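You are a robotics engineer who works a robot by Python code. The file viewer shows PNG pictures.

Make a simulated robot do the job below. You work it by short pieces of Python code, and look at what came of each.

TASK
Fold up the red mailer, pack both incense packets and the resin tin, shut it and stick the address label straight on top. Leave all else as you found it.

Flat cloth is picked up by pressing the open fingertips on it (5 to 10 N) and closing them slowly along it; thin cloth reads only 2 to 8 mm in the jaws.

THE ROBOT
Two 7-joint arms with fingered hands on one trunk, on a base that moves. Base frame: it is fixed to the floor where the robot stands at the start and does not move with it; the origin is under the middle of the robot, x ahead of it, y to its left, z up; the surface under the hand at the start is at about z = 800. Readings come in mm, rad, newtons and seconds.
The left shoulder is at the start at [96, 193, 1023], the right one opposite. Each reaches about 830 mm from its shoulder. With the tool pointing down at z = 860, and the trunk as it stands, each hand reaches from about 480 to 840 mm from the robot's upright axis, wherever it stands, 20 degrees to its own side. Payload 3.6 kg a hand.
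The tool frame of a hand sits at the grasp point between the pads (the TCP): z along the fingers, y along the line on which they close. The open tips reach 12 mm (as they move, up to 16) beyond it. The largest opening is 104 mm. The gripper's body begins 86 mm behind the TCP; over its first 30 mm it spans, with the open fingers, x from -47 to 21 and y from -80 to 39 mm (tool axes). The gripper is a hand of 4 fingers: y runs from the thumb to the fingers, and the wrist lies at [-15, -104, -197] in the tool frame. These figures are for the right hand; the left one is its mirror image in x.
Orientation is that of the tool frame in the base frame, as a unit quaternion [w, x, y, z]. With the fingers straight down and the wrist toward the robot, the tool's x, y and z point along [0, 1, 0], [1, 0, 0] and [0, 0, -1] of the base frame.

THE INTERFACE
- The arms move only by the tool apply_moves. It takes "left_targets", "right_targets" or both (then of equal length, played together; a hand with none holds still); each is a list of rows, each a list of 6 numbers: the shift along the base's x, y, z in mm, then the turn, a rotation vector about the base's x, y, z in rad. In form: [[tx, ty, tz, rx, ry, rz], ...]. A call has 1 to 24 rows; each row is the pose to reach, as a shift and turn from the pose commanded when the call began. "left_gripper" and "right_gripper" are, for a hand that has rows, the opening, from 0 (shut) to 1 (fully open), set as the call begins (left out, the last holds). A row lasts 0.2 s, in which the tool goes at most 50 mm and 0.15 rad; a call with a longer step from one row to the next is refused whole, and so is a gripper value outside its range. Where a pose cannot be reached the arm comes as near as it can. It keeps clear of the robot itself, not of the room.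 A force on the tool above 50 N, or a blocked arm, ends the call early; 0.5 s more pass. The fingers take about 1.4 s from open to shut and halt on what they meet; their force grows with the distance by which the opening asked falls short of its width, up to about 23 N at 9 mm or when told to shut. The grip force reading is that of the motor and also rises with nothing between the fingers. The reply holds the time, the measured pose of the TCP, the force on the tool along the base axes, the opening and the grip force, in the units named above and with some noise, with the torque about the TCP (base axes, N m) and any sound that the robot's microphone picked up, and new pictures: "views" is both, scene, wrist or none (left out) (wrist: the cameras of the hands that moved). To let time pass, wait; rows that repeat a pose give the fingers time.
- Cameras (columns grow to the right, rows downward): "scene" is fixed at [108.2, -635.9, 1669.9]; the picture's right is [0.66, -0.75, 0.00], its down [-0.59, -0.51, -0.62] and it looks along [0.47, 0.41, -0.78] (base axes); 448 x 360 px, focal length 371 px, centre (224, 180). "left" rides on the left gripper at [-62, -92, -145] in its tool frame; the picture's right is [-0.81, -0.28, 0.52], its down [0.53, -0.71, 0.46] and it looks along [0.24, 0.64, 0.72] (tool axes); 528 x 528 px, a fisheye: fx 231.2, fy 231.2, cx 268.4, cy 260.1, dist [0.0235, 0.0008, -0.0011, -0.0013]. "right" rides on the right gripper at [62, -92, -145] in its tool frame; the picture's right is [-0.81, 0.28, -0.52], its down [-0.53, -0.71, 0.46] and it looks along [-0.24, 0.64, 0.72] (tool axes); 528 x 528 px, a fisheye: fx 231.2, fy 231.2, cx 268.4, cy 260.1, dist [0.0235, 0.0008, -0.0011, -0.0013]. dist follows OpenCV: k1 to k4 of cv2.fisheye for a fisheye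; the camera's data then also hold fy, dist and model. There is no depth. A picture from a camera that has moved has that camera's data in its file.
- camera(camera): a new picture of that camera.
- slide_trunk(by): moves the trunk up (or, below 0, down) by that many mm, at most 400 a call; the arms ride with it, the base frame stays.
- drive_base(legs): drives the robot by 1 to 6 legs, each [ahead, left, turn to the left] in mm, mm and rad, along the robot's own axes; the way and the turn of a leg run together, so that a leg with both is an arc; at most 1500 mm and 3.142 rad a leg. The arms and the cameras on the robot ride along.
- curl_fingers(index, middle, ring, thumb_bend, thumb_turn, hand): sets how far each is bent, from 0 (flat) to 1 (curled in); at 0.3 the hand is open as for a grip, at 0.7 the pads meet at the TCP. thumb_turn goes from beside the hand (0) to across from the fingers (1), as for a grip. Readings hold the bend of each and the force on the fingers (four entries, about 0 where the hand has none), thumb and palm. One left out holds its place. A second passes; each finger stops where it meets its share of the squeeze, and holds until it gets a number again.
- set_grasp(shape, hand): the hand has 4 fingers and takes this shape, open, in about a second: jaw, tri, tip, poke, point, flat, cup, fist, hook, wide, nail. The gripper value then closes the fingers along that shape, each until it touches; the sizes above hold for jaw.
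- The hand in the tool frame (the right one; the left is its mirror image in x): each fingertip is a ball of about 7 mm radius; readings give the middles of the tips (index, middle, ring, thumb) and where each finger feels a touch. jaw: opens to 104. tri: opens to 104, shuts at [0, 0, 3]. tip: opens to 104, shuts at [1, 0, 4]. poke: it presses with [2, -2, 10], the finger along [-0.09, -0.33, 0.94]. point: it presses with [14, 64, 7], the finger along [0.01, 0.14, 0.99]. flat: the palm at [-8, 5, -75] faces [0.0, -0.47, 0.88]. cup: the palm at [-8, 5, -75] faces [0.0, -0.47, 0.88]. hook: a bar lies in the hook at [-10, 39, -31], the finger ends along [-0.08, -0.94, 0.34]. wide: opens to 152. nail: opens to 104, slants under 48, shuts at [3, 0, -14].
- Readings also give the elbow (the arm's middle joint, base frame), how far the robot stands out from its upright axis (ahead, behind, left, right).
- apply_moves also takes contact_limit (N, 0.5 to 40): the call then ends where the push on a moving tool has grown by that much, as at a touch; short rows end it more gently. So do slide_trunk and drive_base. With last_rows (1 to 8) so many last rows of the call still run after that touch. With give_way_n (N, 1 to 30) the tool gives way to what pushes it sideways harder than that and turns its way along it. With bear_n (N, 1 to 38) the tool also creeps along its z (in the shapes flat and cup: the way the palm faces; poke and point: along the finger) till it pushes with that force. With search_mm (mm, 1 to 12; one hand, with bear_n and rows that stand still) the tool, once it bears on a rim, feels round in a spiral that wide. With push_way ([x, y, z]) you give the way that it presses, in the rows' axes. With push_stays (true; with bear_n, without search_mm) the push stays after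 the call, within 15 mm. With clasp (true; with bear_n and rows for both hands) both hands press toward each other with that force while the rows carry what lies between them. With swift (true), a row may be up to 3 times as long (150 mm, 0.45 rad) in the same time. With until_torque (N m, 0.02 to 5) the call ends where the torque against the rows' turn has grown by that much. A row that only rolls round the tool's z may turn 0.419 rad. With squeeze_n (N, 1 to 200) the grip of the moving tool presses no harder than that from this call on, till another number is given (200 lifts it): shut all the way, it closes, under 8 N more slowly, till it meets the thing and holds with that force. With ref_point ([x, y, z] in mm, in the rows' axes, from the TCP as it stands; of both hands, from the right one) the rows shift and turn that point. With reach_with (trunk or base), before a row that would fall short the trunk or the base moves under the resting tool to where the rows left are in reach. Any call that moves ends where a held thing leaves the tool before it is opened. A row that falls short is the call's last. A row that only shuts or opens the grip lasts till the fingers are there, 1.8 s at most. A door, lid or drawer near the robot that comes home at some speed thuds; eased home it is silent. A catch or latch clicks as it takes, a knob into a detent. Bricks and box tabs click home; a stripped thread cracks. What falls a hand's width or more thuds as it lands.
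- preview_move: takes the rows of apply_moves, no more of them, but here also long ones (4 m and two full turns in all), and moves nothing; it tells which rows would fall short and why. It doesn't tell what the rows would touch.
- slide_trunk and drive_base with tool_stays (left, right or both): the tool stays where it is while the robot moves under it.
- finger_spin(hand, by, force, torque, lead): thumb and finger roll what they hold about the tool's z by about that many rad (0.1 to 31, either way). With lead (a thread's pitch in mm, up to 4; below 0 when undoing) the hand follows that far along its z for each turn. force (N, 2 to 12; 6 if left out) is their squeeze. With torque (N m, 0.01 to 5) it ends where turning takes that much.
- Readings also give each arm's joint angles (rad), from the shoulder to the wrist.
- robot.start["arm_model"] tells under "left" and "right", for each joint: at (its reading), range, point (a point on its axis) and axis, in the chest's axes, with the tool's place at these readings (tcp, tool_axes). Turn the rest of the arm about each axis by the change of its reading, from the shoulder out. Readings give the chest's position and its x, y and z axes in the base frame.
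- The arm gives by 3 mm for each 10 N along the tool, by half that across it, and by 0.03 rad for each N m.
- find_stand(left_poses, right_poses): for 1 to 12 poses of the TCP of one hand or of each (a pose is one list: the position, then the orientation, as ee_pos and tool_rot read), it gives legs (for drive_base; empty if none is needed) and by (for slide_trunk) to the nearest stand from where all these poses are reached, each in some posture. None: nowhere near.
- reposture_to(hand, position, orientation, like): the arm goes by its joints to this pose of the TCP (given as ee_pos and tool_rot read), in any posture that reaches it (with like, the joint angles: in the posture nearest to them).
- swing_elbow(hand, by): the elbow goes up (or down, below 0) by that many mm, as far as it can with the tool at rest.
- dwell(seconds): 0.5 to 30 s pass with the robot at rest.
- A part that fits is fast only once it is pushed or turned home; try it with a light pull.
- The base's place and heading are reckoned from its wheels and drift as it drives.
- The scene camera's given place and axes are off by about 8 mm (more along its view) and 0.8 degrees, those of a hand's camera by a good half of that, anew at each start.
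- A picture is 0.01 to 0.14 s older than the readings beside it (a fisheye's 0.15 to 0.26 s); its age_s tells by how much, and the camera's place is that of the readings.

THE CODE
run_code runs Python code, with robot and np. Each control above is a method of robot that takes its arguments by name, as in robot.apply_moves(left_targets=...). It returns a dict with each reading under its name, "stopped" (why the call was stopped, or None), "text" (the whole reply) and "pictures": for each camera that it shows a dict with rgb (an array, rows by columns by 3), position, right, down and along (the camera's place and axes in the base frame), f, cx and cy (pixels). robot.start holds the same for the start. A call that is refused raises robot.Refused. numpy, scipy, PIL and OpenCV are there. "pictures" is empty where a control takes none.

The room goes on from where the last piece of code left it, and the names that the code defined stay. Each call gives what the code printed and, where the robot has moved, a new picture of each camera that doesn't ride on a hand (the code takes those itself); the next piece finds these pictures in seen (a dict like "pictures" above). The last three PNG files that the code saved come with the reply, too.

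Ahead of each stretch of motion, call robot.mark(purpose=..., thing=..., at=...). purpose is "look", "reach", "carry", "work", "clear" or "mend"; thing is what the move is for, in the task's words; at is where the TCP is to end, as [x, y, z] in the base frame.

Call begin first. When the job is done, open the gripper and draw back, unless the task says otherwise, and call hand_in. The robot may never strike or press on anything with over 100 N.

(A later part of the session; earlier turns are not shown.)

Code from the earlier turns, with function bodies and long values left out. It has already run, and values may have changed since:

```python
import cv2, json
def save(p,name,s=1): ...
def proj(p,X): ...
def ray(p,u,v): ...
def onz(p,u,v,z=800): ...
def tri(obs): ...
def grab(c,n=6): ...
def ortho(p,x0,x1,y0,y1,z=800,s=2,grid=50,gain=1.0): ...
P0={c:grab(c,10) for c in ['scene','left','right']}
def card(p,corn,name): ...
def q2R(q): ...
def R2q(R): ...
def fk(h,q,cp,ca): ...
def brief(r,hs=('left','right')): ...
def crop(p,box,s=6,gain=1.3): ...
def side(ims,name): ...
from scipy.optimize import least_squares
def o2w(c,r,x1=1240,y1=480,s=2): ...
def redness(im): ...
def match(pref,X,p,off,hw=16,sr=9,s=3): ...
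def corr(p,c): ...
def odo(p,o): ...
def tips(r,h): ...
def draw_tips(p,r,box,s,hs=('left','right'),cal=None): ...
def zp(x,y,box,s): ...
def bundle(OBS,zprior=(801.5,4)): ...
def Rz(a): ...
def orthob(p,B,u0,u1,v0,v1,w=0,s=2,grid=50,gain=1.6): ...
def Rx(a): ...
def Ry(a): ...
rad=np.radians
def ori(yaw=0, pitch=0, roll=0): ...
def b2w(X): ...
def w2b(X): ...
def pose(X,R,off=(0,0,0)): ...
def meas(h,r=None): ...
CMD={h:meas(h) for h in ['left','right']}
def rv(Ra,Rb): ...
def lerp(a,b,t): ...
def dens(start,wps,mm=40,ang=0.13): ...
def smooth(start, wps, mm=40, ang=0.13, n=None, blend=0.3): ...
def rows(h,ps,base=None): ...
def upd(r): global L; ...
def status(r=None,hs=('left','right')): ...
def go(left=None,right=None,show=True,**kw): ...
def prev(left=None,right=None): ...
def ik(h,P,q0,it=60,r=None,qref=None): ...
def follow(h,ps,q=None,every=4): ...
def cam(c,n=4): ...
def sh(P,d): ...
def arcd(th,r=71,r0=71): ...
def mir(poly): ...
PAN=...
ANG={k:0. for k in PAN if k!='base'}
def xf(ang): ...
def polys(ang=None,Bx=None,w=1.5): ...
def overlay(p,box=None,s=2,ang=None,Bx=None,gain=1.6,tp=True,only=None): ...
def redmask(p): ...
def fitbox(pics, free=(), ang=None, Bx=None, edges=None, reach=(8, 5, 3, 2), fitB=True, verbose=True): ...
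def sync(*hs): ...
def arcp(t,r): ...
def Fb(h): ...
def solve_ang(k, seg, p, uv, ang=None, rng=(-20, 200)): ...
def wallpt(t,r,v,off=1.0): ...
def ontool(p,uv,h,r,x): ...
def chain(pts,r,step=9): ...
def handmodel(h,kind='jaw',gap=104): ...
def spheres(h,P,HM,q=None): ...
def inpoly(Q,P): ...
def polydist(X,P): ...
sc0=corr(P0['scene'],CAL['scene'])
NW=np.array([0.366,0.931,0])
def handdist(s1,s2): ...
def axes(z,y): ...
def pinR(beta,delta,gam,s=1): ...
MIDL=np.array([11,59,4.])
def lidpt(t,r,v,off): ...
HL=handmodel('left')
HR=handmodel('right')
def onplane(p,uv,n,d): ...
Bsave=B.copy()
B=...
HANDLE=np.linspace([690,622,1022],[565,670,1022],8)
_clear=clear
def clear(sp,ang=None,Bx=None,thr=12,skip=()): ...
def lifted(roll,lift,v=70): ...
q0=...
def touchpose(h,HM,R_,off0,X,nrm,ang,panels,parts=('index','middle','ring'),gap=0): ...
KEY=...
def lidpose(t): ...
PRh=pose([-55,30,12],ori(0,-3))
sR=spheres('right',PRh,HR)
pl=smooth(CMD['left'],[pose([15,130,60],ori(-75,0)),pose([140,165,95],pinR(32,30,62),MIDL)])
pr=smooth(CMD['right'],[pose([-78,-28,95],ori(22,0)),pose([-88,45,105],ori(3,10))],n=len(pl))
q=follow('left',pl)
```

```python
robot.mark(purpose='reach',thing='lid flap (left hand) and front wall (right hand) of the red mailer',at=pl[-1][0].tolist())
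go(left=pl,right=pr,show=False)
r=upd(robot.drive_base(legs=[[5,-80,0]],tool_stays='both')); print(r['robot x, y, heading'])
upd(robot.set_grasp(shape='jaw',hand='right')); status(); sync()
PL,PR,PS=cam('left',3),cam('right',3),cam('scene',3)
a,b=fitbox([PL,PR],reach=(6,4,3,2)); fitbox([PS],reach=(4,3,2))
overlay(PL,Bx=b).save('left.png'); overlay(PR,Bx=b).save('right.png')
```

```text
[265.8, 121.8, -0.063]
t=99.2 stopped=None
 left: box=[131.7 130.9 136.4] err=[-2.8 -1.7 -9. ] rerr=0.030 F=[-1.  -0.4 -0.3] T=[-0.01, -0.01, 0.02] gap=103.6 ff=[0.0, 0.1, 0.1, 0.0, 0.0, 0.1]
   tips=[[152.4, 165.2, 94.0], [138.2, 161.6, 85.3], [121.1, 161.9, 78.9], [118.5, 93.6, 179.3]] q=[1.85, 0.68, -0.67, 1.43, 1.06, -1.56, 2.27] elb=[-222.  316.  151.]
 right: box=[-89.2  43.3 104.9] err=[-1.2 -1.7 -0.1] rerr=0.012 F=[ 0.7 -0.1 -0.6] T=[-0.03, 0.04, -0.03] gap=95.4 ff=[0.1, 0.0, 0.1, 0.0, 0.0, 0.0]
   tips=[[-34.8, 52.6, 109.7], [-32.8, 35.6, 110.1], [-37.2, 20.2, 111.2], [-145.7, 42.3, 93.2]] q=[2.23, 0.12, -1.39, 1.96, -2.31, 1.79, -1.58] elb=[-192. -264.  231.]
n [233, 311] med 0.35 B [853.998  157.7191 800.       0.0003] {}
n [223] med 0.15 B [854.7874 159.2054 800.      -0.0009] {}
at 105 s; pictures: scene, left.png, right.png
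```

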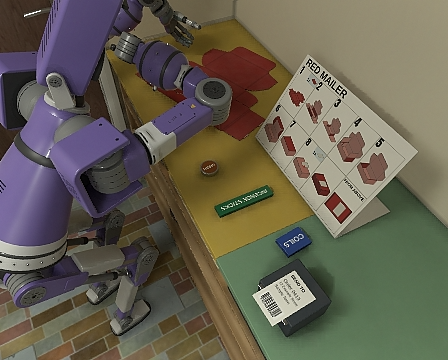

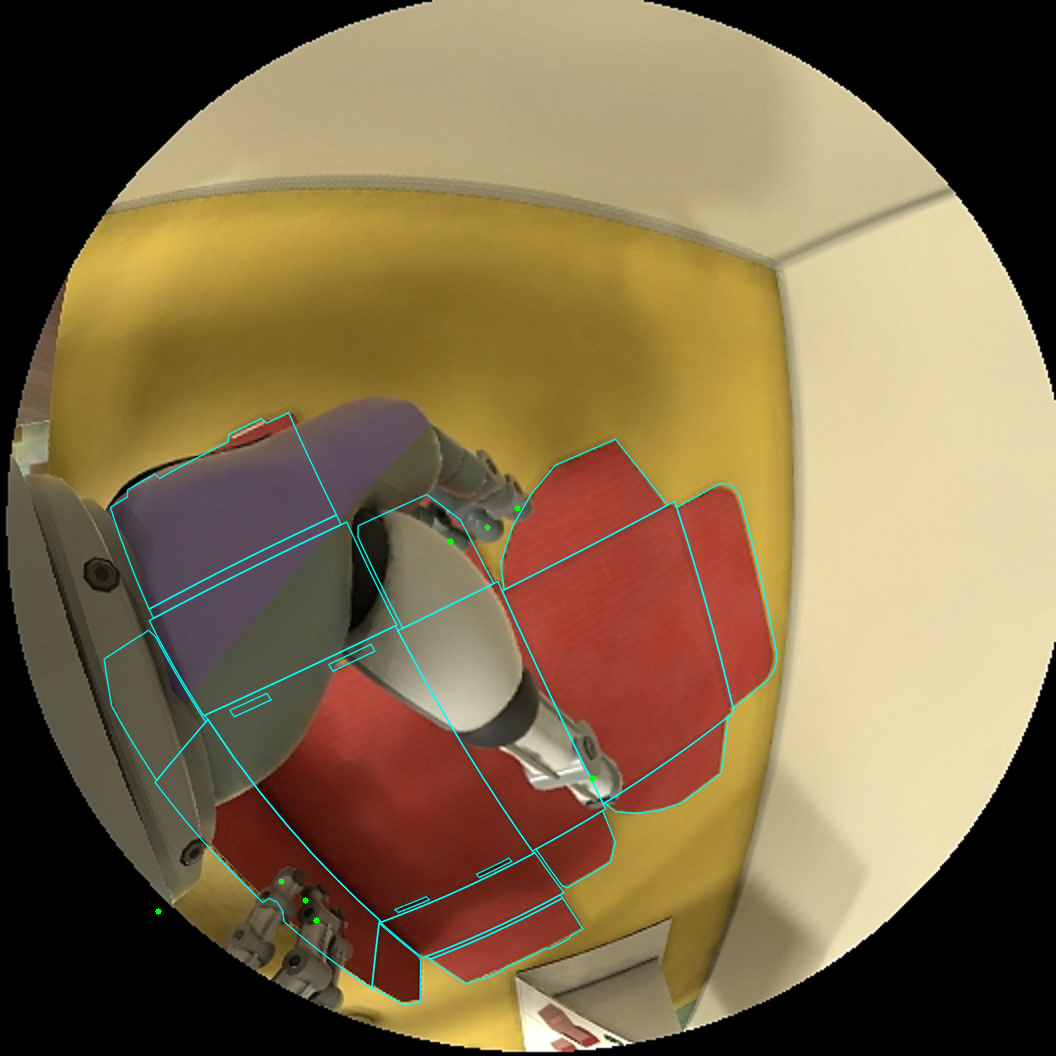

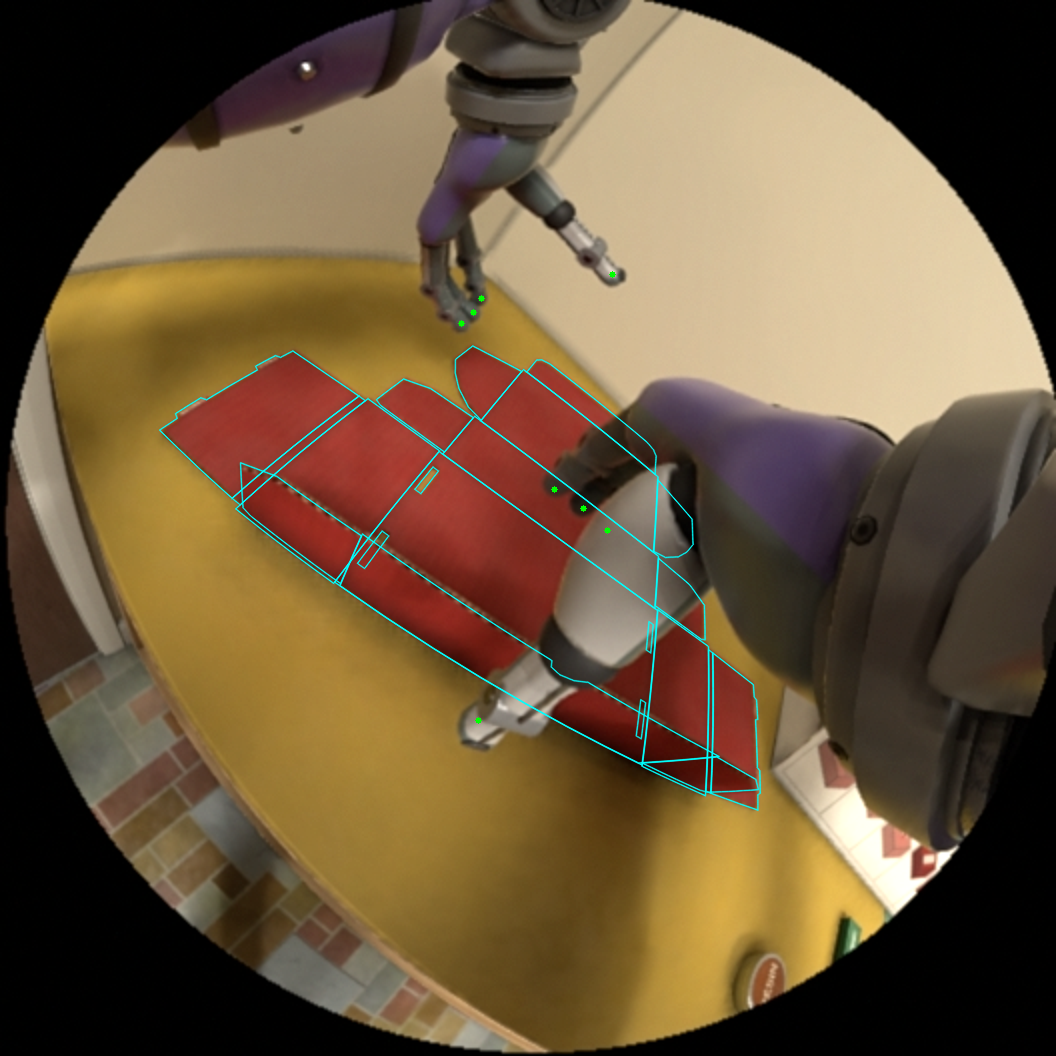

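```python
B=b; ANG['F']=78.5
Rp=pinR(38,10,72); tipI=np.array([230,135,23.])
preL=pose(tipI-Rp[:,2]*58,Rp,MIDL); print(w2b(preL[0]+preL[1]@MIDL))
pl=smooth(CMD['left'],[pose([175,185,70],Rp,MIDL),preL],mm=25)
grip=pose([-85,60,53],ori(0,11.5))
pr=smooth(CMD['right'],[grip],n=len(pl))
q=follow('left',pl); print(clear(spheres('left',preL,HL,q))); prev(left=pl,right=pr)
robot.mark(purpose='reach',thing='front wall of the red mailer',at=grip[0].tolist())
go(left=pl,right=pr,right_gripper=0.4,show=False)
go(right=[CMD['right']],right_gripper=0,squeeze_n=12)
```

```text
[194.8341 180.0103  33.0716]
left 3 [ 1.76  0.64 -0.5   1.13  1.2  -1.34  2.3 ] e=0,0.00 elb [-224.  311.  131.] wr [ 42. 289. 244.]
left 4 [ 1.76  0.6  -0.51  1.05  1.19 -1.3   2.25] e=0,0.00 elb [-220.  301.  128.] wr [ 53. 286. 223.]

every row is in reach
left fingertips at the last pose, as now bent (base frame): [[1061.0, 348.0, 838.0], [1048.0, 338.0, 833.0], [1033.0, 332.0, 828.0], [1044.0, 311.0, 948.0]]
right fingertips at the last pose, as now bent (base frame): [[829.0, 225.0, 862.0], [829.0, 208.0, 861.0], [828.0, 192.0, 865.0], [713.0, 219.0, 840.0]]
t=111.0 stopped=None
 left: box=[194.8 170.8  92.2] err=[-0.3 -1.2 -0.5] rerr=0.005 F=[ 0.8  0.4 -0.1] T=[0.0, 0.0, 0.0] gap=103.6 ff=[0.1, 0.0, 0.1, 0.1, 0.1, 0.0]
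   tips=[[207.8, 188.4, 38.1], [194.7, 179.0, 32.8], [177.9, 173.4, 28.3], [189.6, 152.1, 147.3]] q=[1.75, 0.6, -0.51, 1.06, 1.18, -1.3, 2.25] elb=[-222.  303.  124.]
 right: box=[-84.4  60.9  53.9] err=[0.6 0.9 0.9] rerr=0.003 F=[-0.2  0.2  0.3] T=[0.03, -0.03, 0.07] gap=0.0 ff=[6.5, 3.2, 1.9, 0.0, 11.8, 0.0]
   tips=[[-78.7, 66.7, 51.4], [-79.2, 50.1, 51.2], [-78.9, 34.2, 55.2], [-91.4, 60.9, 49.8]] q=[2.26, 0.06, -1.6, 1.92, -2.37, 1.71, -1.39] elb=[-193. -242.  236.]
 | left_mean force: [-0.03, 0.14, 0.17]
 | right_mean force: [0.16, 0.0, 0.06]
 | right_touch: [[6.0, 1.3, 3.9], [-10.7, 0.4, 3.8], [-26.8, -0.2, 0.8], [0.4, -3.2, 2.8]]
 | right joints allow a turn about the tool's z of: [1.396, -1.222]
at 111 s; pictures: scene
```

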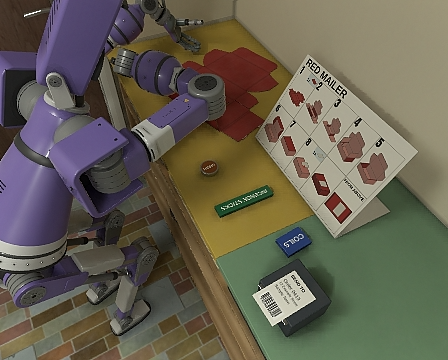

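```python
up=pose([-95,55,53+58],ori(0,8,9.5))
robot.mark(purpose='work',thing='red mailer: tilt it to get under the lid',at=up[0].tolist())
go(right=smooth(CMD['right'],[up],mm=12))
PL,PR=cam('left',2),cam('right',2)
Bs=B.copy(); B=B+[-13,3,0,0]; Bx,PP=lifted(9.5,58,60); B=Bs
overlay(PL,Bx=Bx).save('left.png'); overlay(PR,Bx=Bx).save('right.png')
```

```text
t=112.5 stopped=None
 left: box=[194.8 170.9  92.1] err=[-0.3 -1.1 -0.6] rerr=0.005 F=[ 0.1  0.1 -0.3] T=[-0.02, 0.02, 0.0] gap=103.6 ff=[0.1, 0.0, 0.1, 0.0, 0.1, 0.0]
   tips=[[207.8, 188.5, 38.0], [194.7, 179.1, 32.7], [177.9, 173.5, 28.2], [189.6, 152.2, 147.2]] q=[1.75, 0.6, -0.51, 1.06, 1.18, -1.3, 2.25] elb=[-222.  303.  124.]
 right: box=[-93.7  56.6 111.8] err=[1.3 1.6 0.8] rerr=0.003 F=[-0.2  0.5 -0.7] T=[-0.03, -0.03, 0.03] gap=0.0 ff=[6.8, 3.0, 1.8, 0.0, 11.7, 0.0]
   tips=[[-87.7, 63.8, 109.6], [-88.7, 46.4, 107.0], [-88.1, 30.1, 108.4], [-100.9, 57.2, 108.2]] q=[2.3, 0.16, -1.43, 1.99, -2.24, 1.68, -1.38] elb=[-194. -273.  253.]
 | right_touch: [[6.4, 1.0, 4.4], [-10.0, 0.0, 4.1], [-26.6, -1.1, 0.2], [-0.3, -1.9, 3.4]]
 | right joints allow a turn about the tool's z of: [5.061, -1.222]
at 113 s; pictures: scene, left.png, right.png
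```

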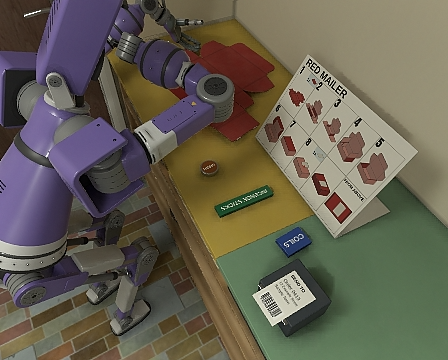

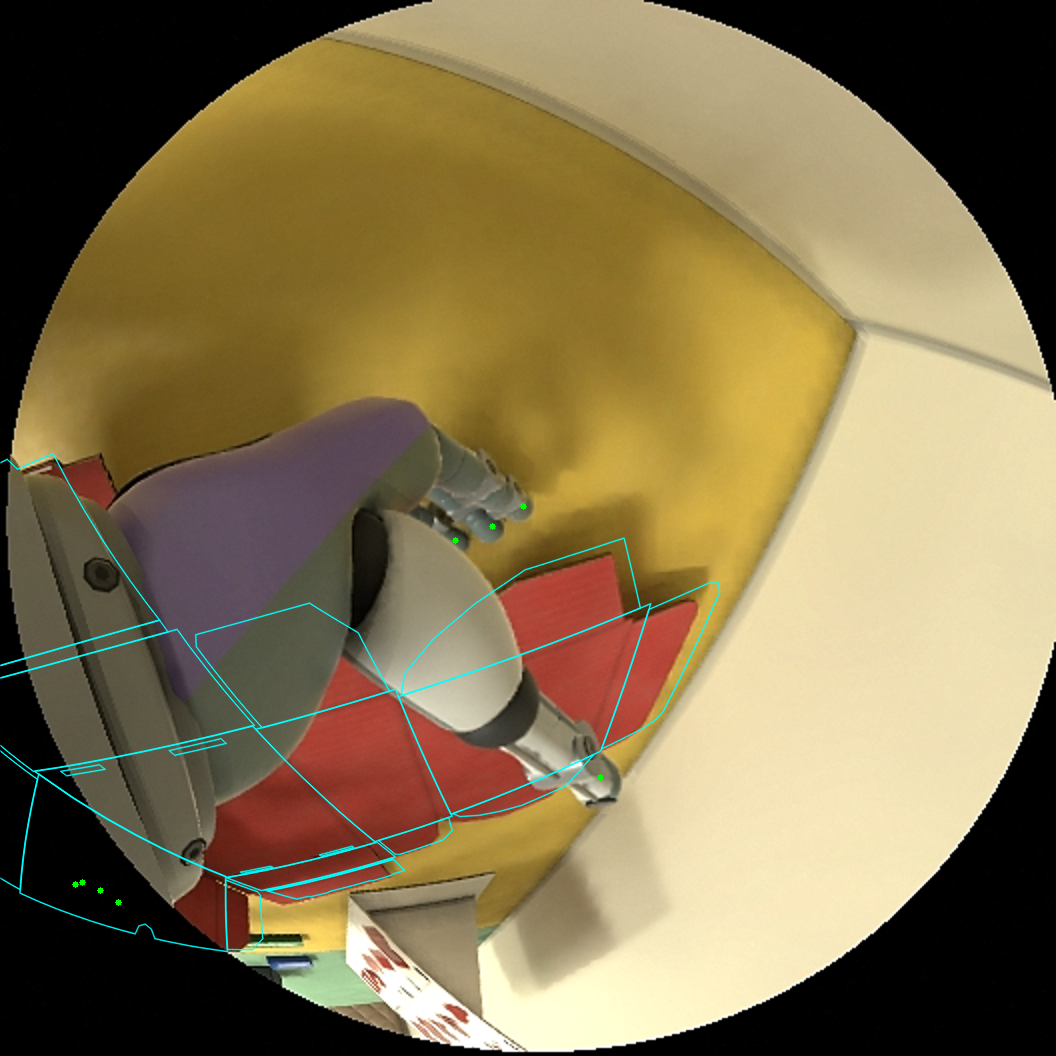

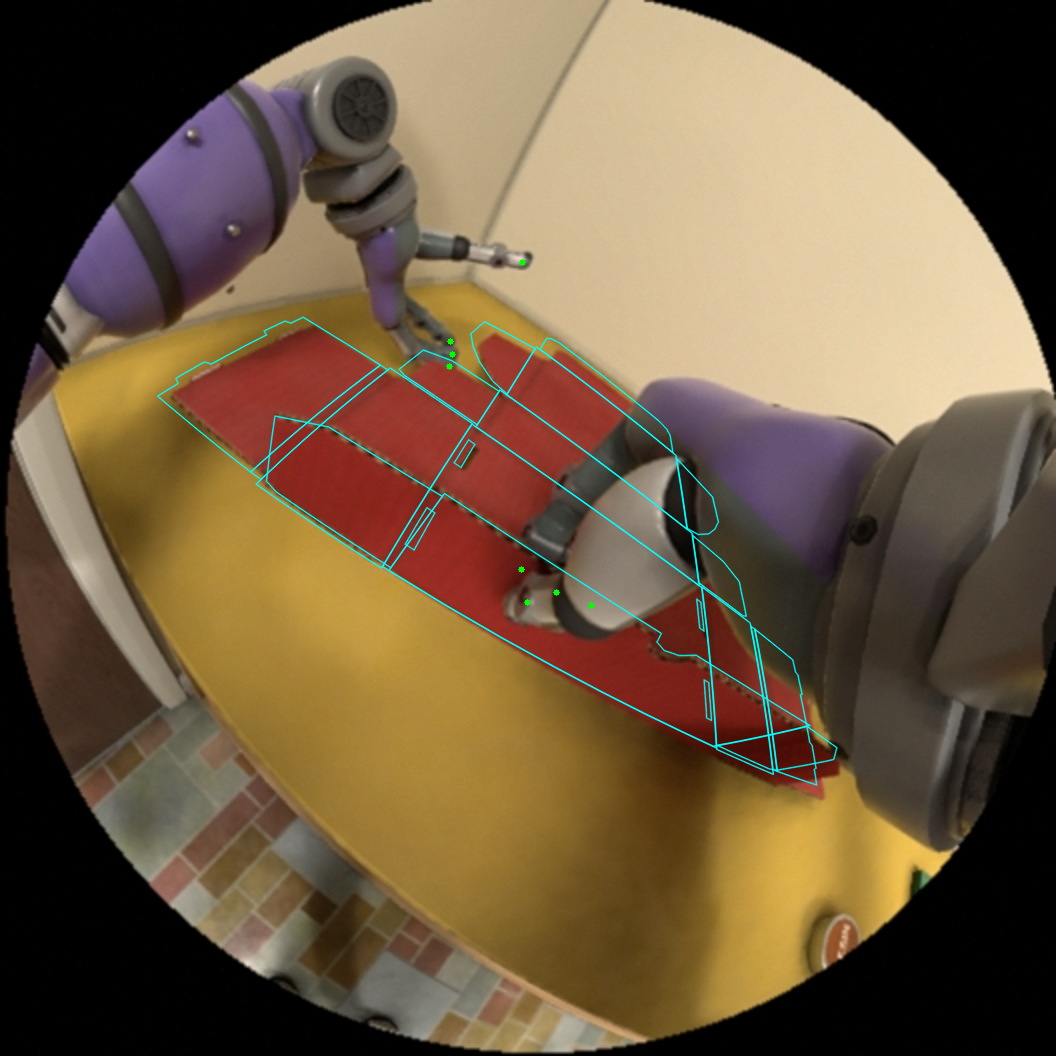

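```python
X,e=tri([(PL,612/2-.5,556/2-.5),(PR,493/2-.5,334/2-.5)]); print(w2b(X).round(1),e)
X,e=tri([(PL,101/2-.5,455/2-.5),(PR,313/2-.5,325/2-.5)]); print(w2b(X).round(1),e)
side([crop(PL,(200,220,380,340),4,1.6),crop(PR,(180,140,310,210),7,1.6)],'a.png')
```

```text
[248.4 157.3  48.2] [array([-0.3, -0.3]), array([ 0.2, -0.1])]
[ 65.1 259.4  75.4] [array([-1.7, -1.7]), array([1. , 0.3])]
at 113 s; pictures: a.png
```

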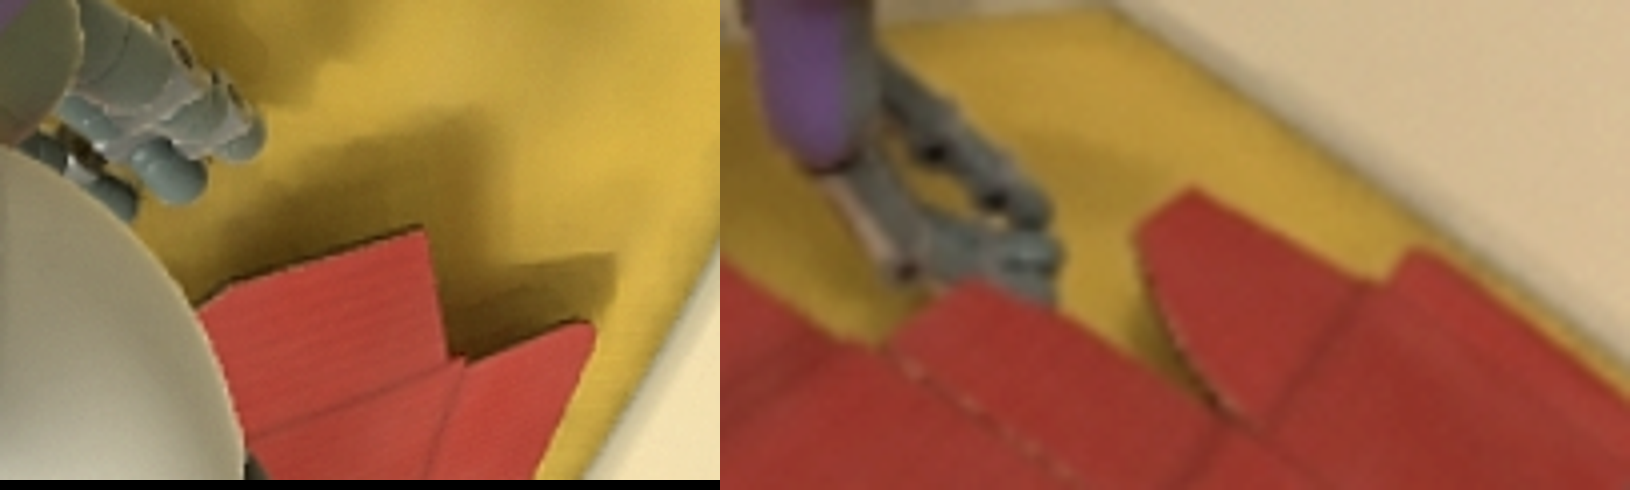

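```python
pl=smooth(CMD['left'],[pose([189,172,21],Rp,MIDL),pose([217,126,21],Rp,MIDL)],mm=14)
q=follow('left',pl)
robot.mark(purpose='reach',thing='lid of the red mailer',at=pl[-1][0].tolist())
go(left=pl)
dn=pose([-99,58,54],ori(0,16,0))
robot.mark(purpose='work',thing='red mailer: set the front down again',at=dn[0].tolist())
go(right=smooth(CMD['right'],[dn],mm=14))
PL,PR=cam('left',2),cam('right',2)
side([overlay(PL,(130,160,430,460),3,Bx=B+[-13,-2,0,0]),overlay(PR,(30,60,430,460),2.25,Bx=B+[-13,-2,0,0])],'a.png')
```

```text
left 3 [ 1.77  0.51 -0.55  1.    1.13 -1.24  2.28] e=0,0.00 elb [-207.  275.  127.] wr [ 68. 243. 210.]
left 4 [ 1.8   0.48 -0.56  0.95  1.11 -1.23  2.28] e=0,0.00 elb [-201.  265.  131.] wr [ 75. 232. 210.]
t=114.0 stopped=None
 left: box=[217.6 118.7  80.1] err=[ 0.4  0.7 -0.5] rerr=0.005 F=[ 0.2 -0.4  0.8] T=[-0.02, 0.04, 0.03] gap=103.6 ff=[0.1, 0.0, 0.0, 0.0, 0.0, 0.0]
   tips=[[230.6, 136.3, 26.0], [217.5, 126.8, 20.7], [200.7, 121.2, 16.2], [212.6, 100.0, 135.2]] q=[1.8, 0.47, -0.55, 0.96, 1.1, -1.24, 2.27] elb=[-202.  261.  130.]
 right: box=[-93.7  56.7 111.6] err=[1.3 1.7 0.6] rerr=0.003 F=[-0.7  0.2 -0.9] T=[-0.04, 0.01, 0.01] gap=0.0 ff=[7.2, 2.8, 1.5, 0.0, 11.5, 0.0]
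   tips=[[-86.6, 63.9, 109.6], [-88.7, 46.5, 106.8], [-90.0, 29.4, 108.5], [-100.9, 57.3, 108.0]] q=[2.3, 0.16, -1.43, 1.99, -2.24, 1.68, -1.38] elb=[-194. -273.  253.]
 | right_touch: [[7.3, 0.6, 3.6], [-9.5, -0.6, 5.0], [-27.5, -0.8, -0.3], [-0.1, -2.6, 2.6]]
 | left joints allow a turn about the tool's z of: [2.443, -0.349]
t=115.4 stopped=None
 left: box=[217.5 118.6  79.8] err=[ 0.3  0.6 -0.8] rerr=0.006 F=[ 0.4 -0.  -1.6] T=[0.0, 0.01, 0.0] gap=103.6 ff=[0.1, 0.3, 0.1, 0.0, 0.0, 0.0]
   tips=[[229.8, 137.6, 24.9], [217.5, 126.7, 20.4], [200.7, 121.0, 15.9], [212.4, 99.9, 134.9]] q=[1.79, 0.47, -0.55, 0.96, 1.1, -1.23, 2.27] elb=[-202.  261.  130.]
 right: box=[-98.8  59.3  53.8] err=[ 0.2  1.3 -0.2] rerr=0.006 F=[0.1 0.6 0.9] T=[-0.01, -0.01, -0.01] gap=0.0 ff=[8.2, 2.5, 0.9, 0.0, 11.7, 0.1]
   tips=[[-91.3, 66.1, 51.7], [-93.4, 48.5, 51.5], [-95.1, 31.9, 55.8], [-104.5, 60.4, 48.5]] q=[2.32, 0.04, -1.68, 2.0, -2.39, 1.74, -1.26] elb=[-191. -237.  253.]
 | left_touch: [-, [10.2, 52.8, 3.1], -, -]
 | right_touch: [[7.1, 1.3, 4.5], [-10.6, -0.4, 4.2], [-26.4, -1.7, -0.6], [0.4, -2.0, 3.2]]
 | right joints allow a turn about the tool's z of: [1.745, -1.396]
at 115 s; pictures: scene, a.png
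```

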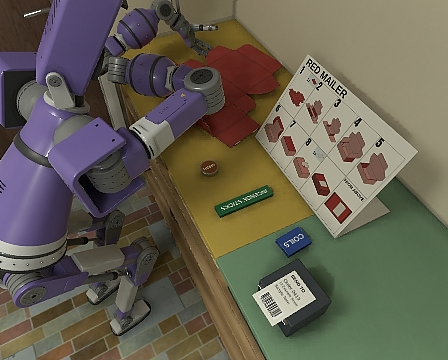

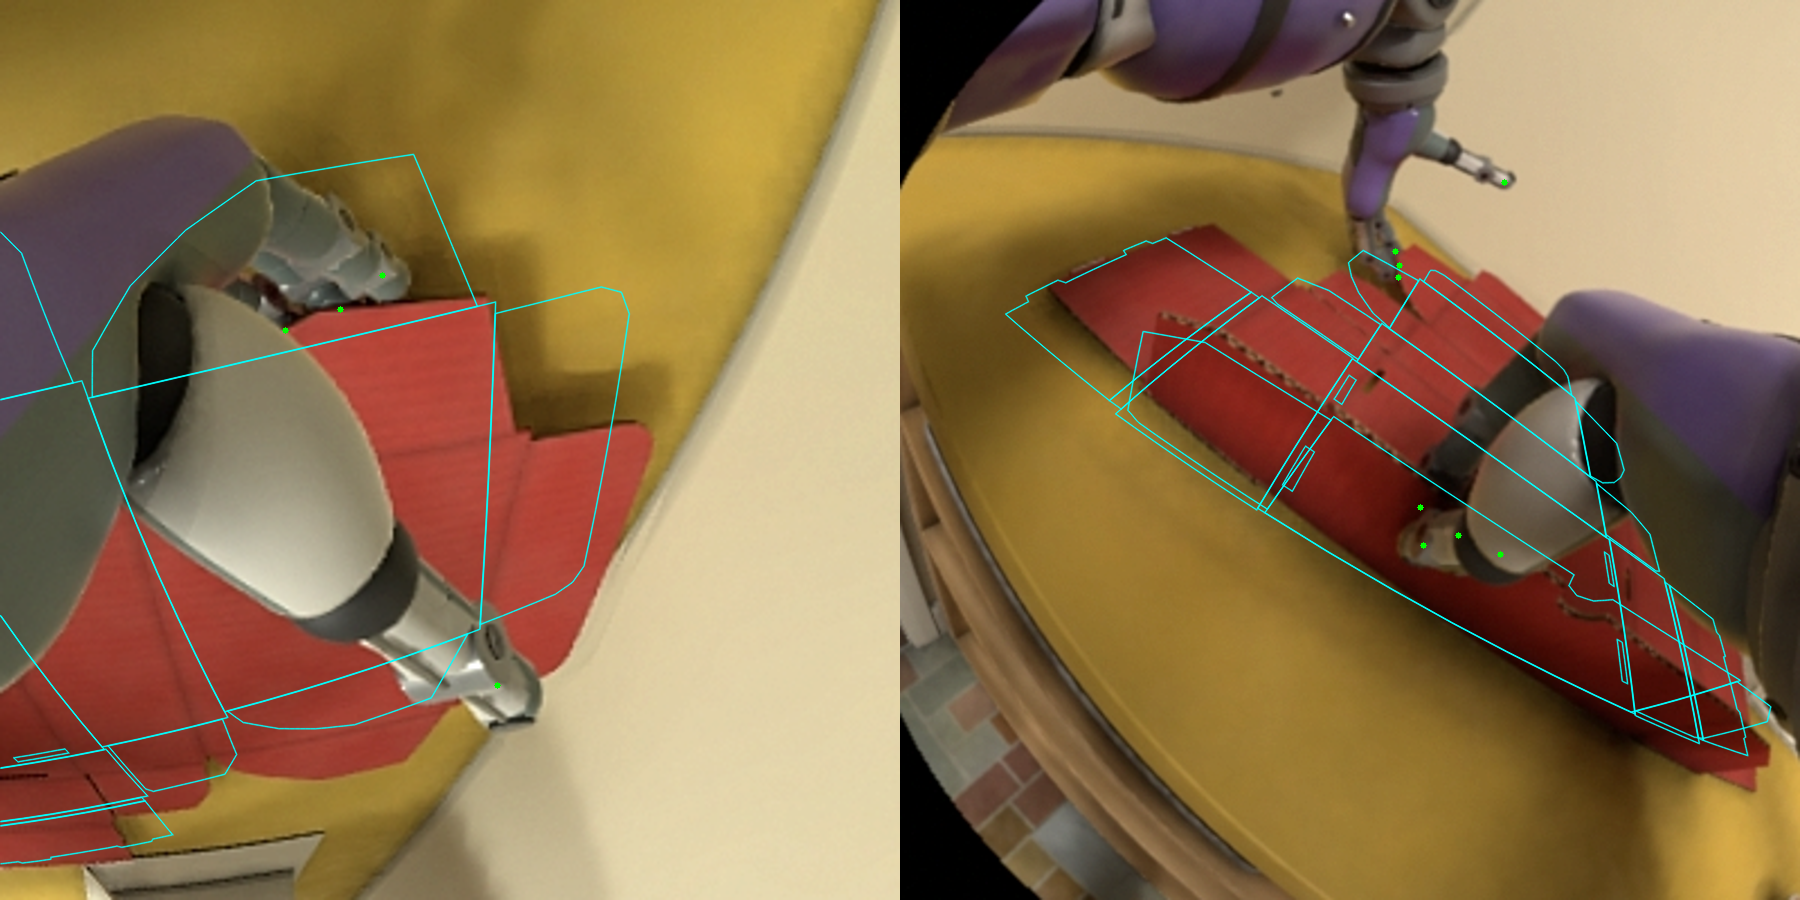

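```python
def tri2(ul,ur,bl,sl,br,sr):
    X,e=tri([(PL,*zp(*ul,bl,sl)),(PR,*zp(*ur,br,sr))]); print(w2b(X).round(1),e); return X
Xc=tri2((486,296),(1416-900,246),(130,160),3,(30,60),2.25)
Xt=tri2((530,435),(1478-900,278),(130,160),3,(30,60),2.25)
print(w2b(onz(PR,*zp(1050-900,288,(30,60),2.25),z=810)),w2b(onz(PR,*zp(1213-900,225,(30,60),2.25),z=820)))
def fit6(pics,Bx,ang=None,free=(),edges=None,reach=(14,10,6,4,3)):
    # as fitbox, with the base free in all six ways
    ang=dict(ang or ANG); Bx=np.array(Bx,float)
    def unpack(x):
        a=dict(ang)
        for i,k in enumerate(free): a[k]=ang[k]+x[6+i]
        return a,Bx+x[:6]*[1,1,1,.01,.01,.01]
    def samples(x):
        a,b=unpack(x); S_=[];D=[]
        for k,P in polys(a,b).items():
            if k.startswith('slot') or (edges and k not in edges): continue
            fl=np.array(PAN[k][2])
            for i in range(len(P)):
                j=(i+1)%len(P); n=int(np.linalg.norm(fl[i]-fl[j])/5)
                for t in (np.arange(n)+0.5)/max(n,1): S_.append(P[i]+(P[j]-P[i])*t); D.append((P[j]-P[i])/np.linalg.norm(P[j]-P[i]))
        return np.array(S_),np.array(D)
    x=np.zeros(6+len(free)); M=[redmask(p) for p in pics]
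    for rr in reach:
        X,D=samples(x); T=[]
        for p,(m,im) in zip(pics,M):
            uv=proj(p,X); d=proj(p,X+D)-uv; d/=np.linalg.norm(d,axis=1)[:,None]+1e-9; n=np.c_[-d[:,1],d[:,0]]
            ts=np.arange(-rr-2,rr+2.01,0.25); G=(uv[:,None]+n[:,None]*ts[None,:,None]).astype(np.float32)
            v=cv2.remap(m,G[...,0],G[...,1],cv2.INTER_LINEAR); c=cv2.remap(im,G[...,0],G[...,1],cv2.INTER_LINEAR); idx=[];tg=[]
            for i in range(len(X)):
                for sg in (1,-1):
                    vv=v[i,::sg]; cc=c[i,::sg]
                    if vv[:6].max()<0.45 and cc[:6,0].min()>18 and 0.62<vv[-6:].min() and vv[-6:].max()<0.9 and (cc[-6:,2]/(cc[-6:,0]+1)).max()<0.5 and cc[-6:,0].min()>18:
                        j=np.nonzero(vv<(vv[:6].mean()+vv[-6:].mean())/2+0.04)[0][-1]; idx.append(i); tg.append(uv[i]+n[i]*(ts[::sg][j]+0.125*sg))
            T.append((np.array(idx,int),np.array(tg).reshape(-1,2),n[idx]))
        def res(x):
            X,_=samples(x); return np.concatenate([((proj(p,X[i])-t)*n).sum(1) for p,(i,t,n) in zip(pics,T)]+[x*0.02])
        s=least_squares(res,x,loss='cauchy',f_scale=0.7*max(1,rr/4)); x=s.x
    a,b=unpack(x); print('n',[len(t[0]) for t in T],'med',np.median(np.abs(s.fun)).round(2),'B',b.round(4),{k:round(a[k],1) for k in free}); return a,b
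PS=cam('scene',3)
a,b=fit6([PL,PR,PS],np.r_[B[0]-20,B[1]-12,805,-0.12,0.03,-0.04],free=['K'])
side([overlay(PL,(130,160,430,460),3,a,b),overlay(PR,(30,60,430,460),2.25,a,b)],'a.png'); overlay(PS,(100,20,300,180),5,a,b).save('b.png')
```

```text
[260.7 126.4  32. ] [array([0.2, 0.4]), array([-0.2,  0. ])]
[281.   60.4  35.2] [array([1.6, 3.5]), array([-1.9,  0.4])]
[-58.953  255.0819  10.    ] [ 70.1661 240.3094  20.    ]
n [125, 278, 196] med 0.49 B [837.0611 149.5841 805.8903  -0.1051   0.0168  -0.0768] {'K': np.float64(0.1)}
at 115 s; pictures: a.png, b.png
```

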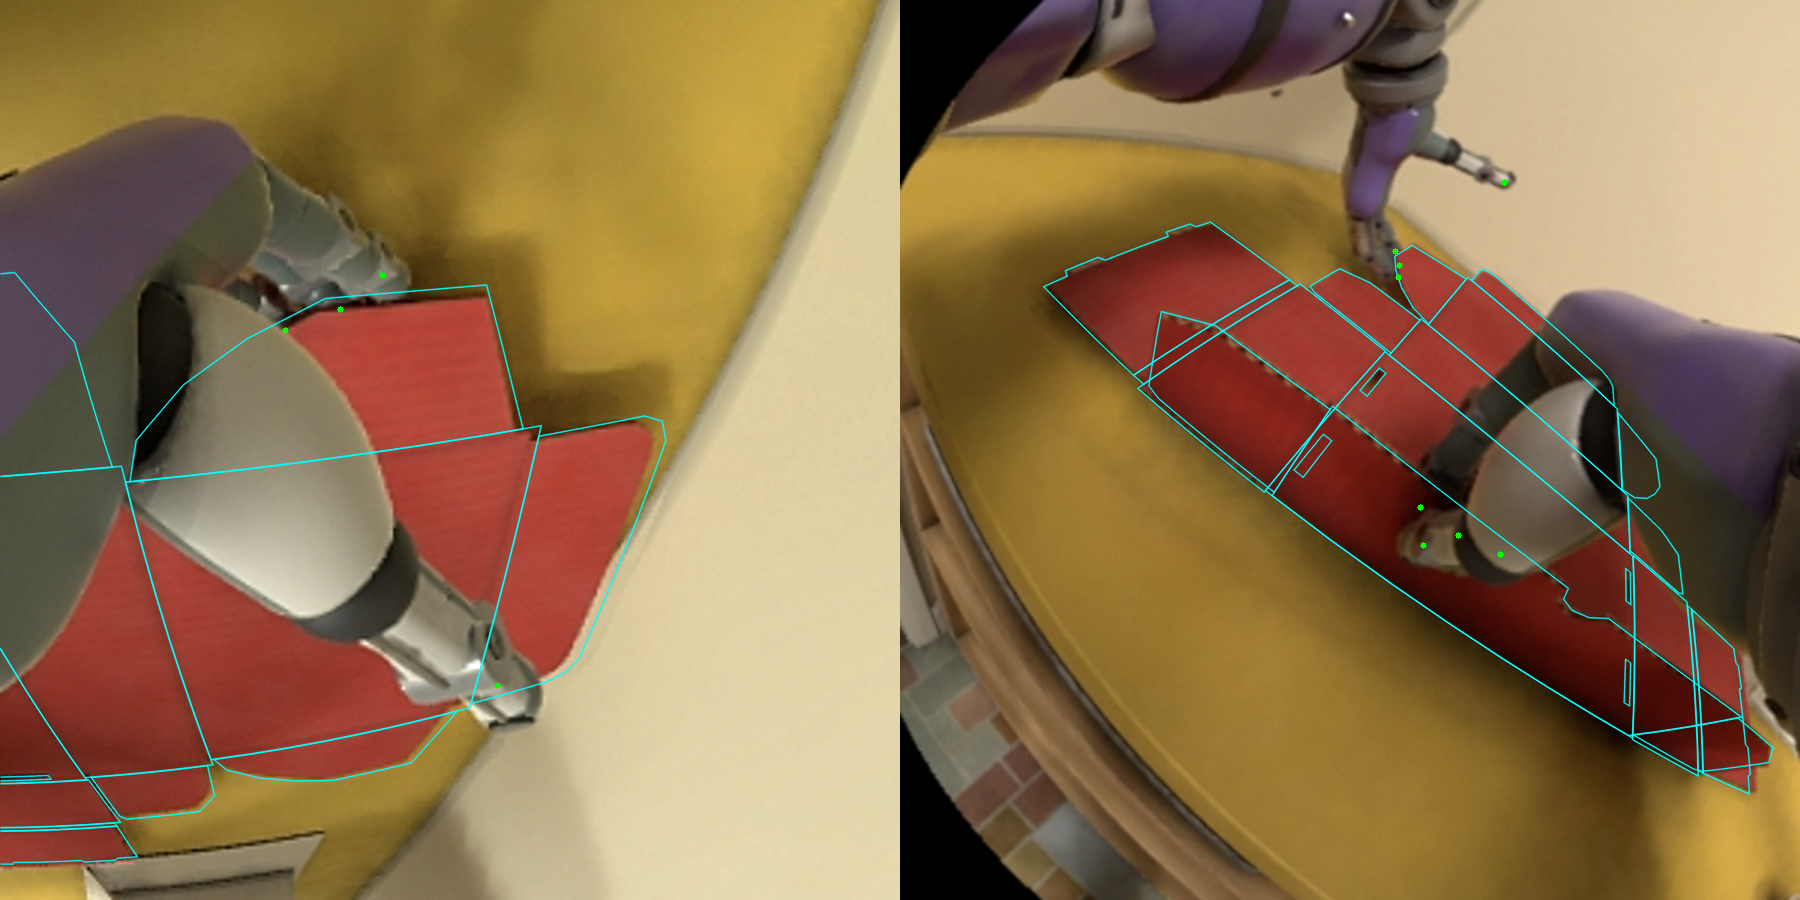

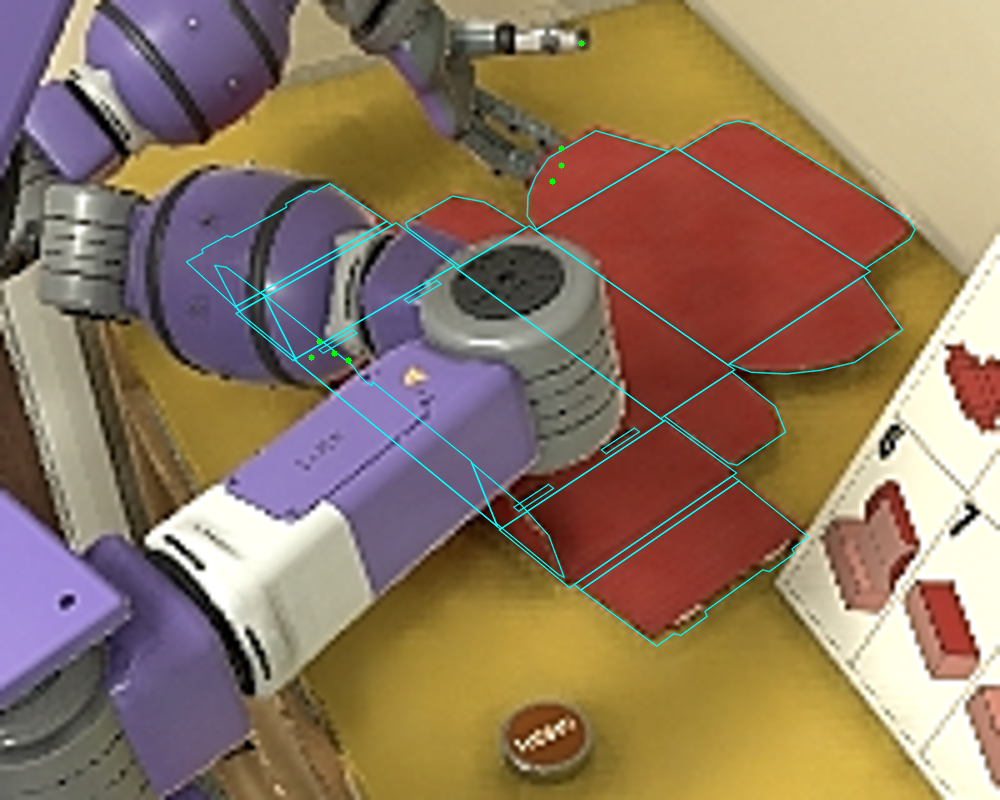

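```python
B=np.array([835.5,149.,800,-0.108]); sync()
c=CMD['right']; Rw=Rz(B[3])
upR=(c[0]+[0,0,22],Rw@Rx(rad(4))@Rw.T@c[1])
dnR=(c[0]+[-4,4,0],Rz(rad(2))@c[1])
Rp=pinR(38,4,72); tgt=pose([228,134,20],Rp,MIDL)
cl=CMD['left']; print(w2b(cl[0]+cl[1]@MIDL))
pl=[cl,lerp(cl,tgt,0.15),lerp(cl,tgt,0.5),lerp(cl,tgt,0.85),tgt,tgt,tgt]
pr=[lerp(c,upR,0.5),upR,upR,upR,lerp(upR,dnR,0.3),lerp(upR,dnR,0.7),dnR]
q=follow('left',pl); print(clear(spheres('left',tgt,HL,q)))
robot.mark(purpose='mend',thing='lid of the red mailer: reach deeper under its flap',at=tgt[0].tolist())
go(left=pl,right=pr)
PL,PR,PS=cam('left',2),cam('right',2),cam('scene',2)
a,b=fit6([PL,PR,PS],np.r_[B[0]-3,B[1]+6,806,-0.08,0.02,-0.08],free=['K'])
side([overlay(PL,(130,160,430,460),3,a,b),overlay(PR,(30,60,430,460),2.25,a,b)],'a.png')
```

```text
[219.7511 160.2867  20.2214]
left 3 [ 1.79  0.44 -0.5   0.87  1.2  -1.19  2.11] e=0,0.00 elb [-207.  242.  128.] wr [ 74. 255. 194.]
left 6 [ 1.79  0.43 -0.49  0.85  1.22 -1.19  2.08] e=0,0.00 elb [-207.  240.  128.] wr [ 76. 256. 191.]
middle-table:7 middle-dL:5 ring-table:5 ring-dL:3
t=117.3 stopped=None
 left: box=[225.8 130.5  80.6] err=[ 1.1 -0.8  0.6] rerr=0.004 F=[ 0.7 -0.  -0.1] T=[-0.02, 0.03, -0.01] gap=103.6 ff=[0.0, 0.5, 0.0, 0.1, 0.0, 0.1]
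   tips=[[241.4, 144.4, 25.0], [229.3, 133.2, 20.8], [212.8, 127.2, 15.9], [217.5, 116.9, 136.8]] q=[1.79, 0.43, -0.49, 0.84, 1.22, -1.19, 2.07] elb=[-205.  239.  128.]
 right: box=[-90.1  62.7  53.9] err=[1.5 0.2 0.1] rerr=0.005 F=[ 0.6  0.8 -0.4] T=[0.04, -0.05, -0.08] gap=0.0 ff=[9.8, 1.6, 0.0, 0.0, 11.5, 0.0]
   tips=[[-82.7, 68.5, 52.3], [-83.2, 52.7, 51.6], [-83.5, 35.0, 56.2], [-95.9, 62.9, 48.6]] q=[2.33, 0.04, -1.68, 2.02, -2.4, 1.71, -1.27] elb=[-146. -246.  255.]
 | left_touch: [-, [10.0, 52.8, 3.0], -, -]
 | right_touch: [[6.5, 2.4, 5.3], [-9.0, -0.8, 4.2], -, [-0.9, -1.9, 2.9]]
 | left joints allow a turn about the tool's z of: [2.269, -0.175]
 | right joints allow a turn about the tool's z of: [1.745, -1.396]
n [130, 288, 201] med 0.51 B [826.8143 145.8513 808.218   -0.1929   0.0068  -0.0826] {'K': np.float64(-0.8)}
at 117 s; pictures: scene, a.png
```

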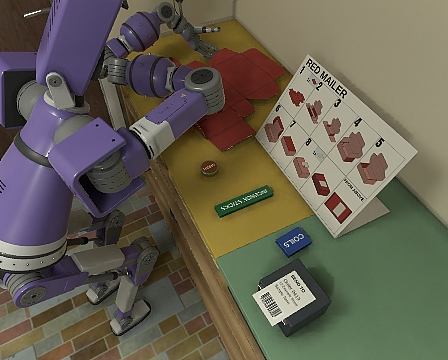

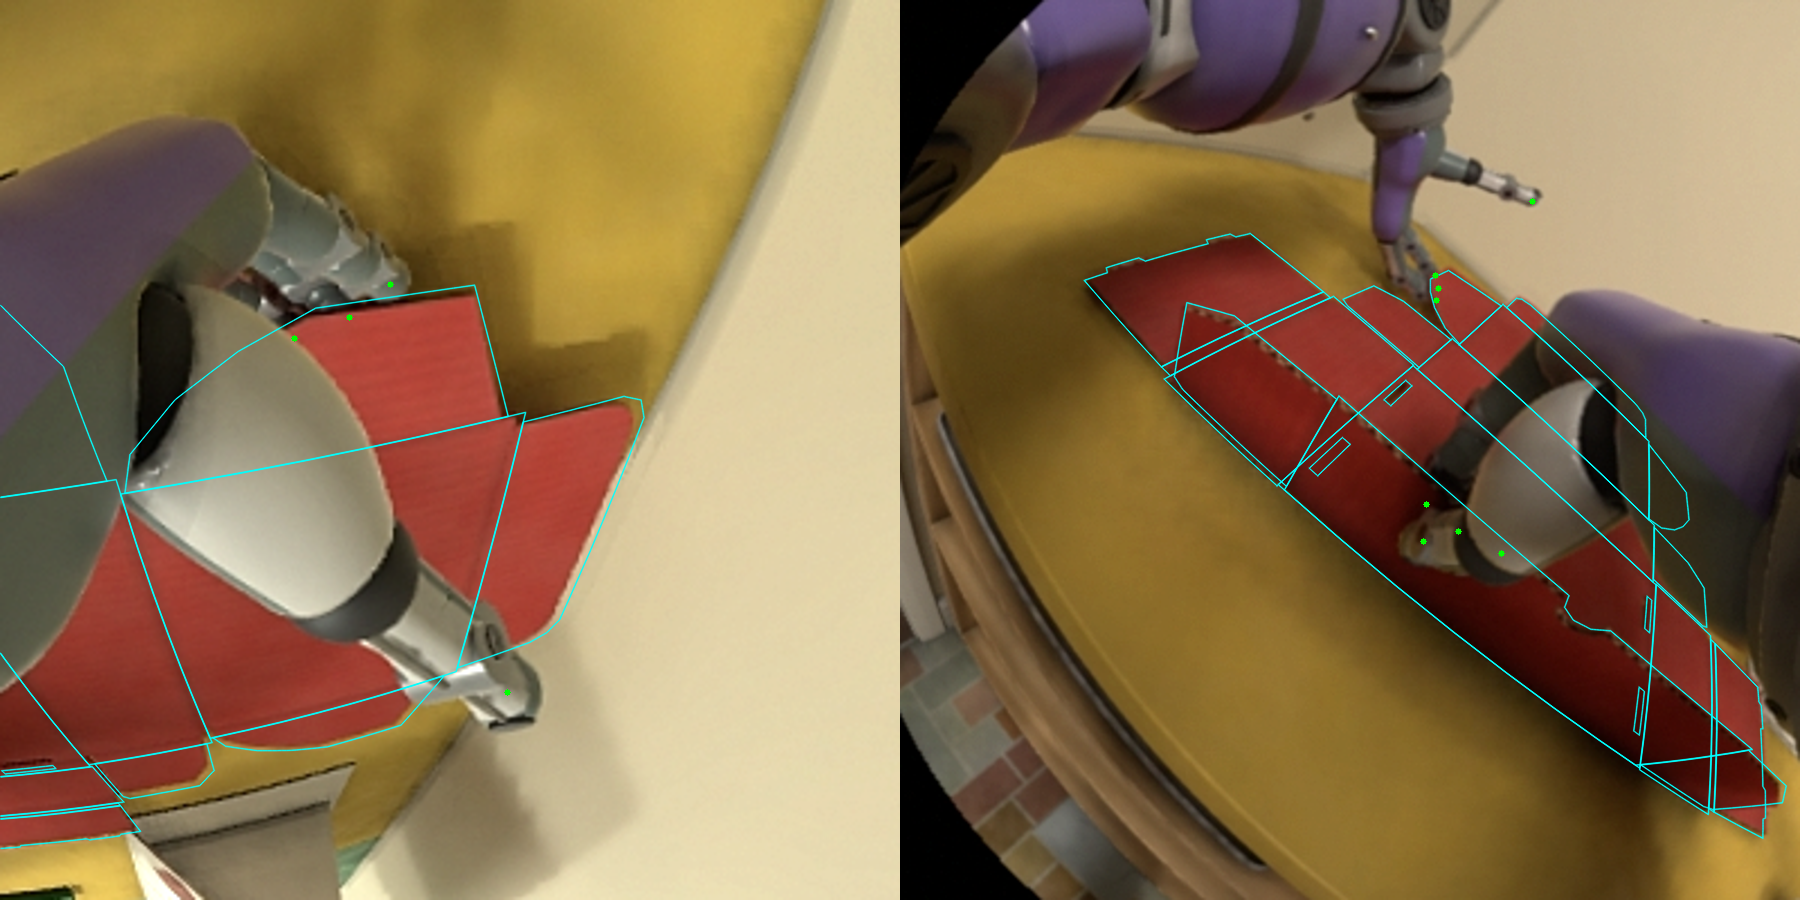

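```python
PS=cam('scene',6)
side([overlay(PS,(190,70,290,170),8,a,b),crop(P0['scene'],(190,70,290,170),8,1.6)],'a.png')
print(polys(a,b)['IR'][[1,-2]].round(0))
```

```text
[[ 843. -126.  814.]
 [ 709. -100.  802.]]
at 117 s; pictures: a.png
```

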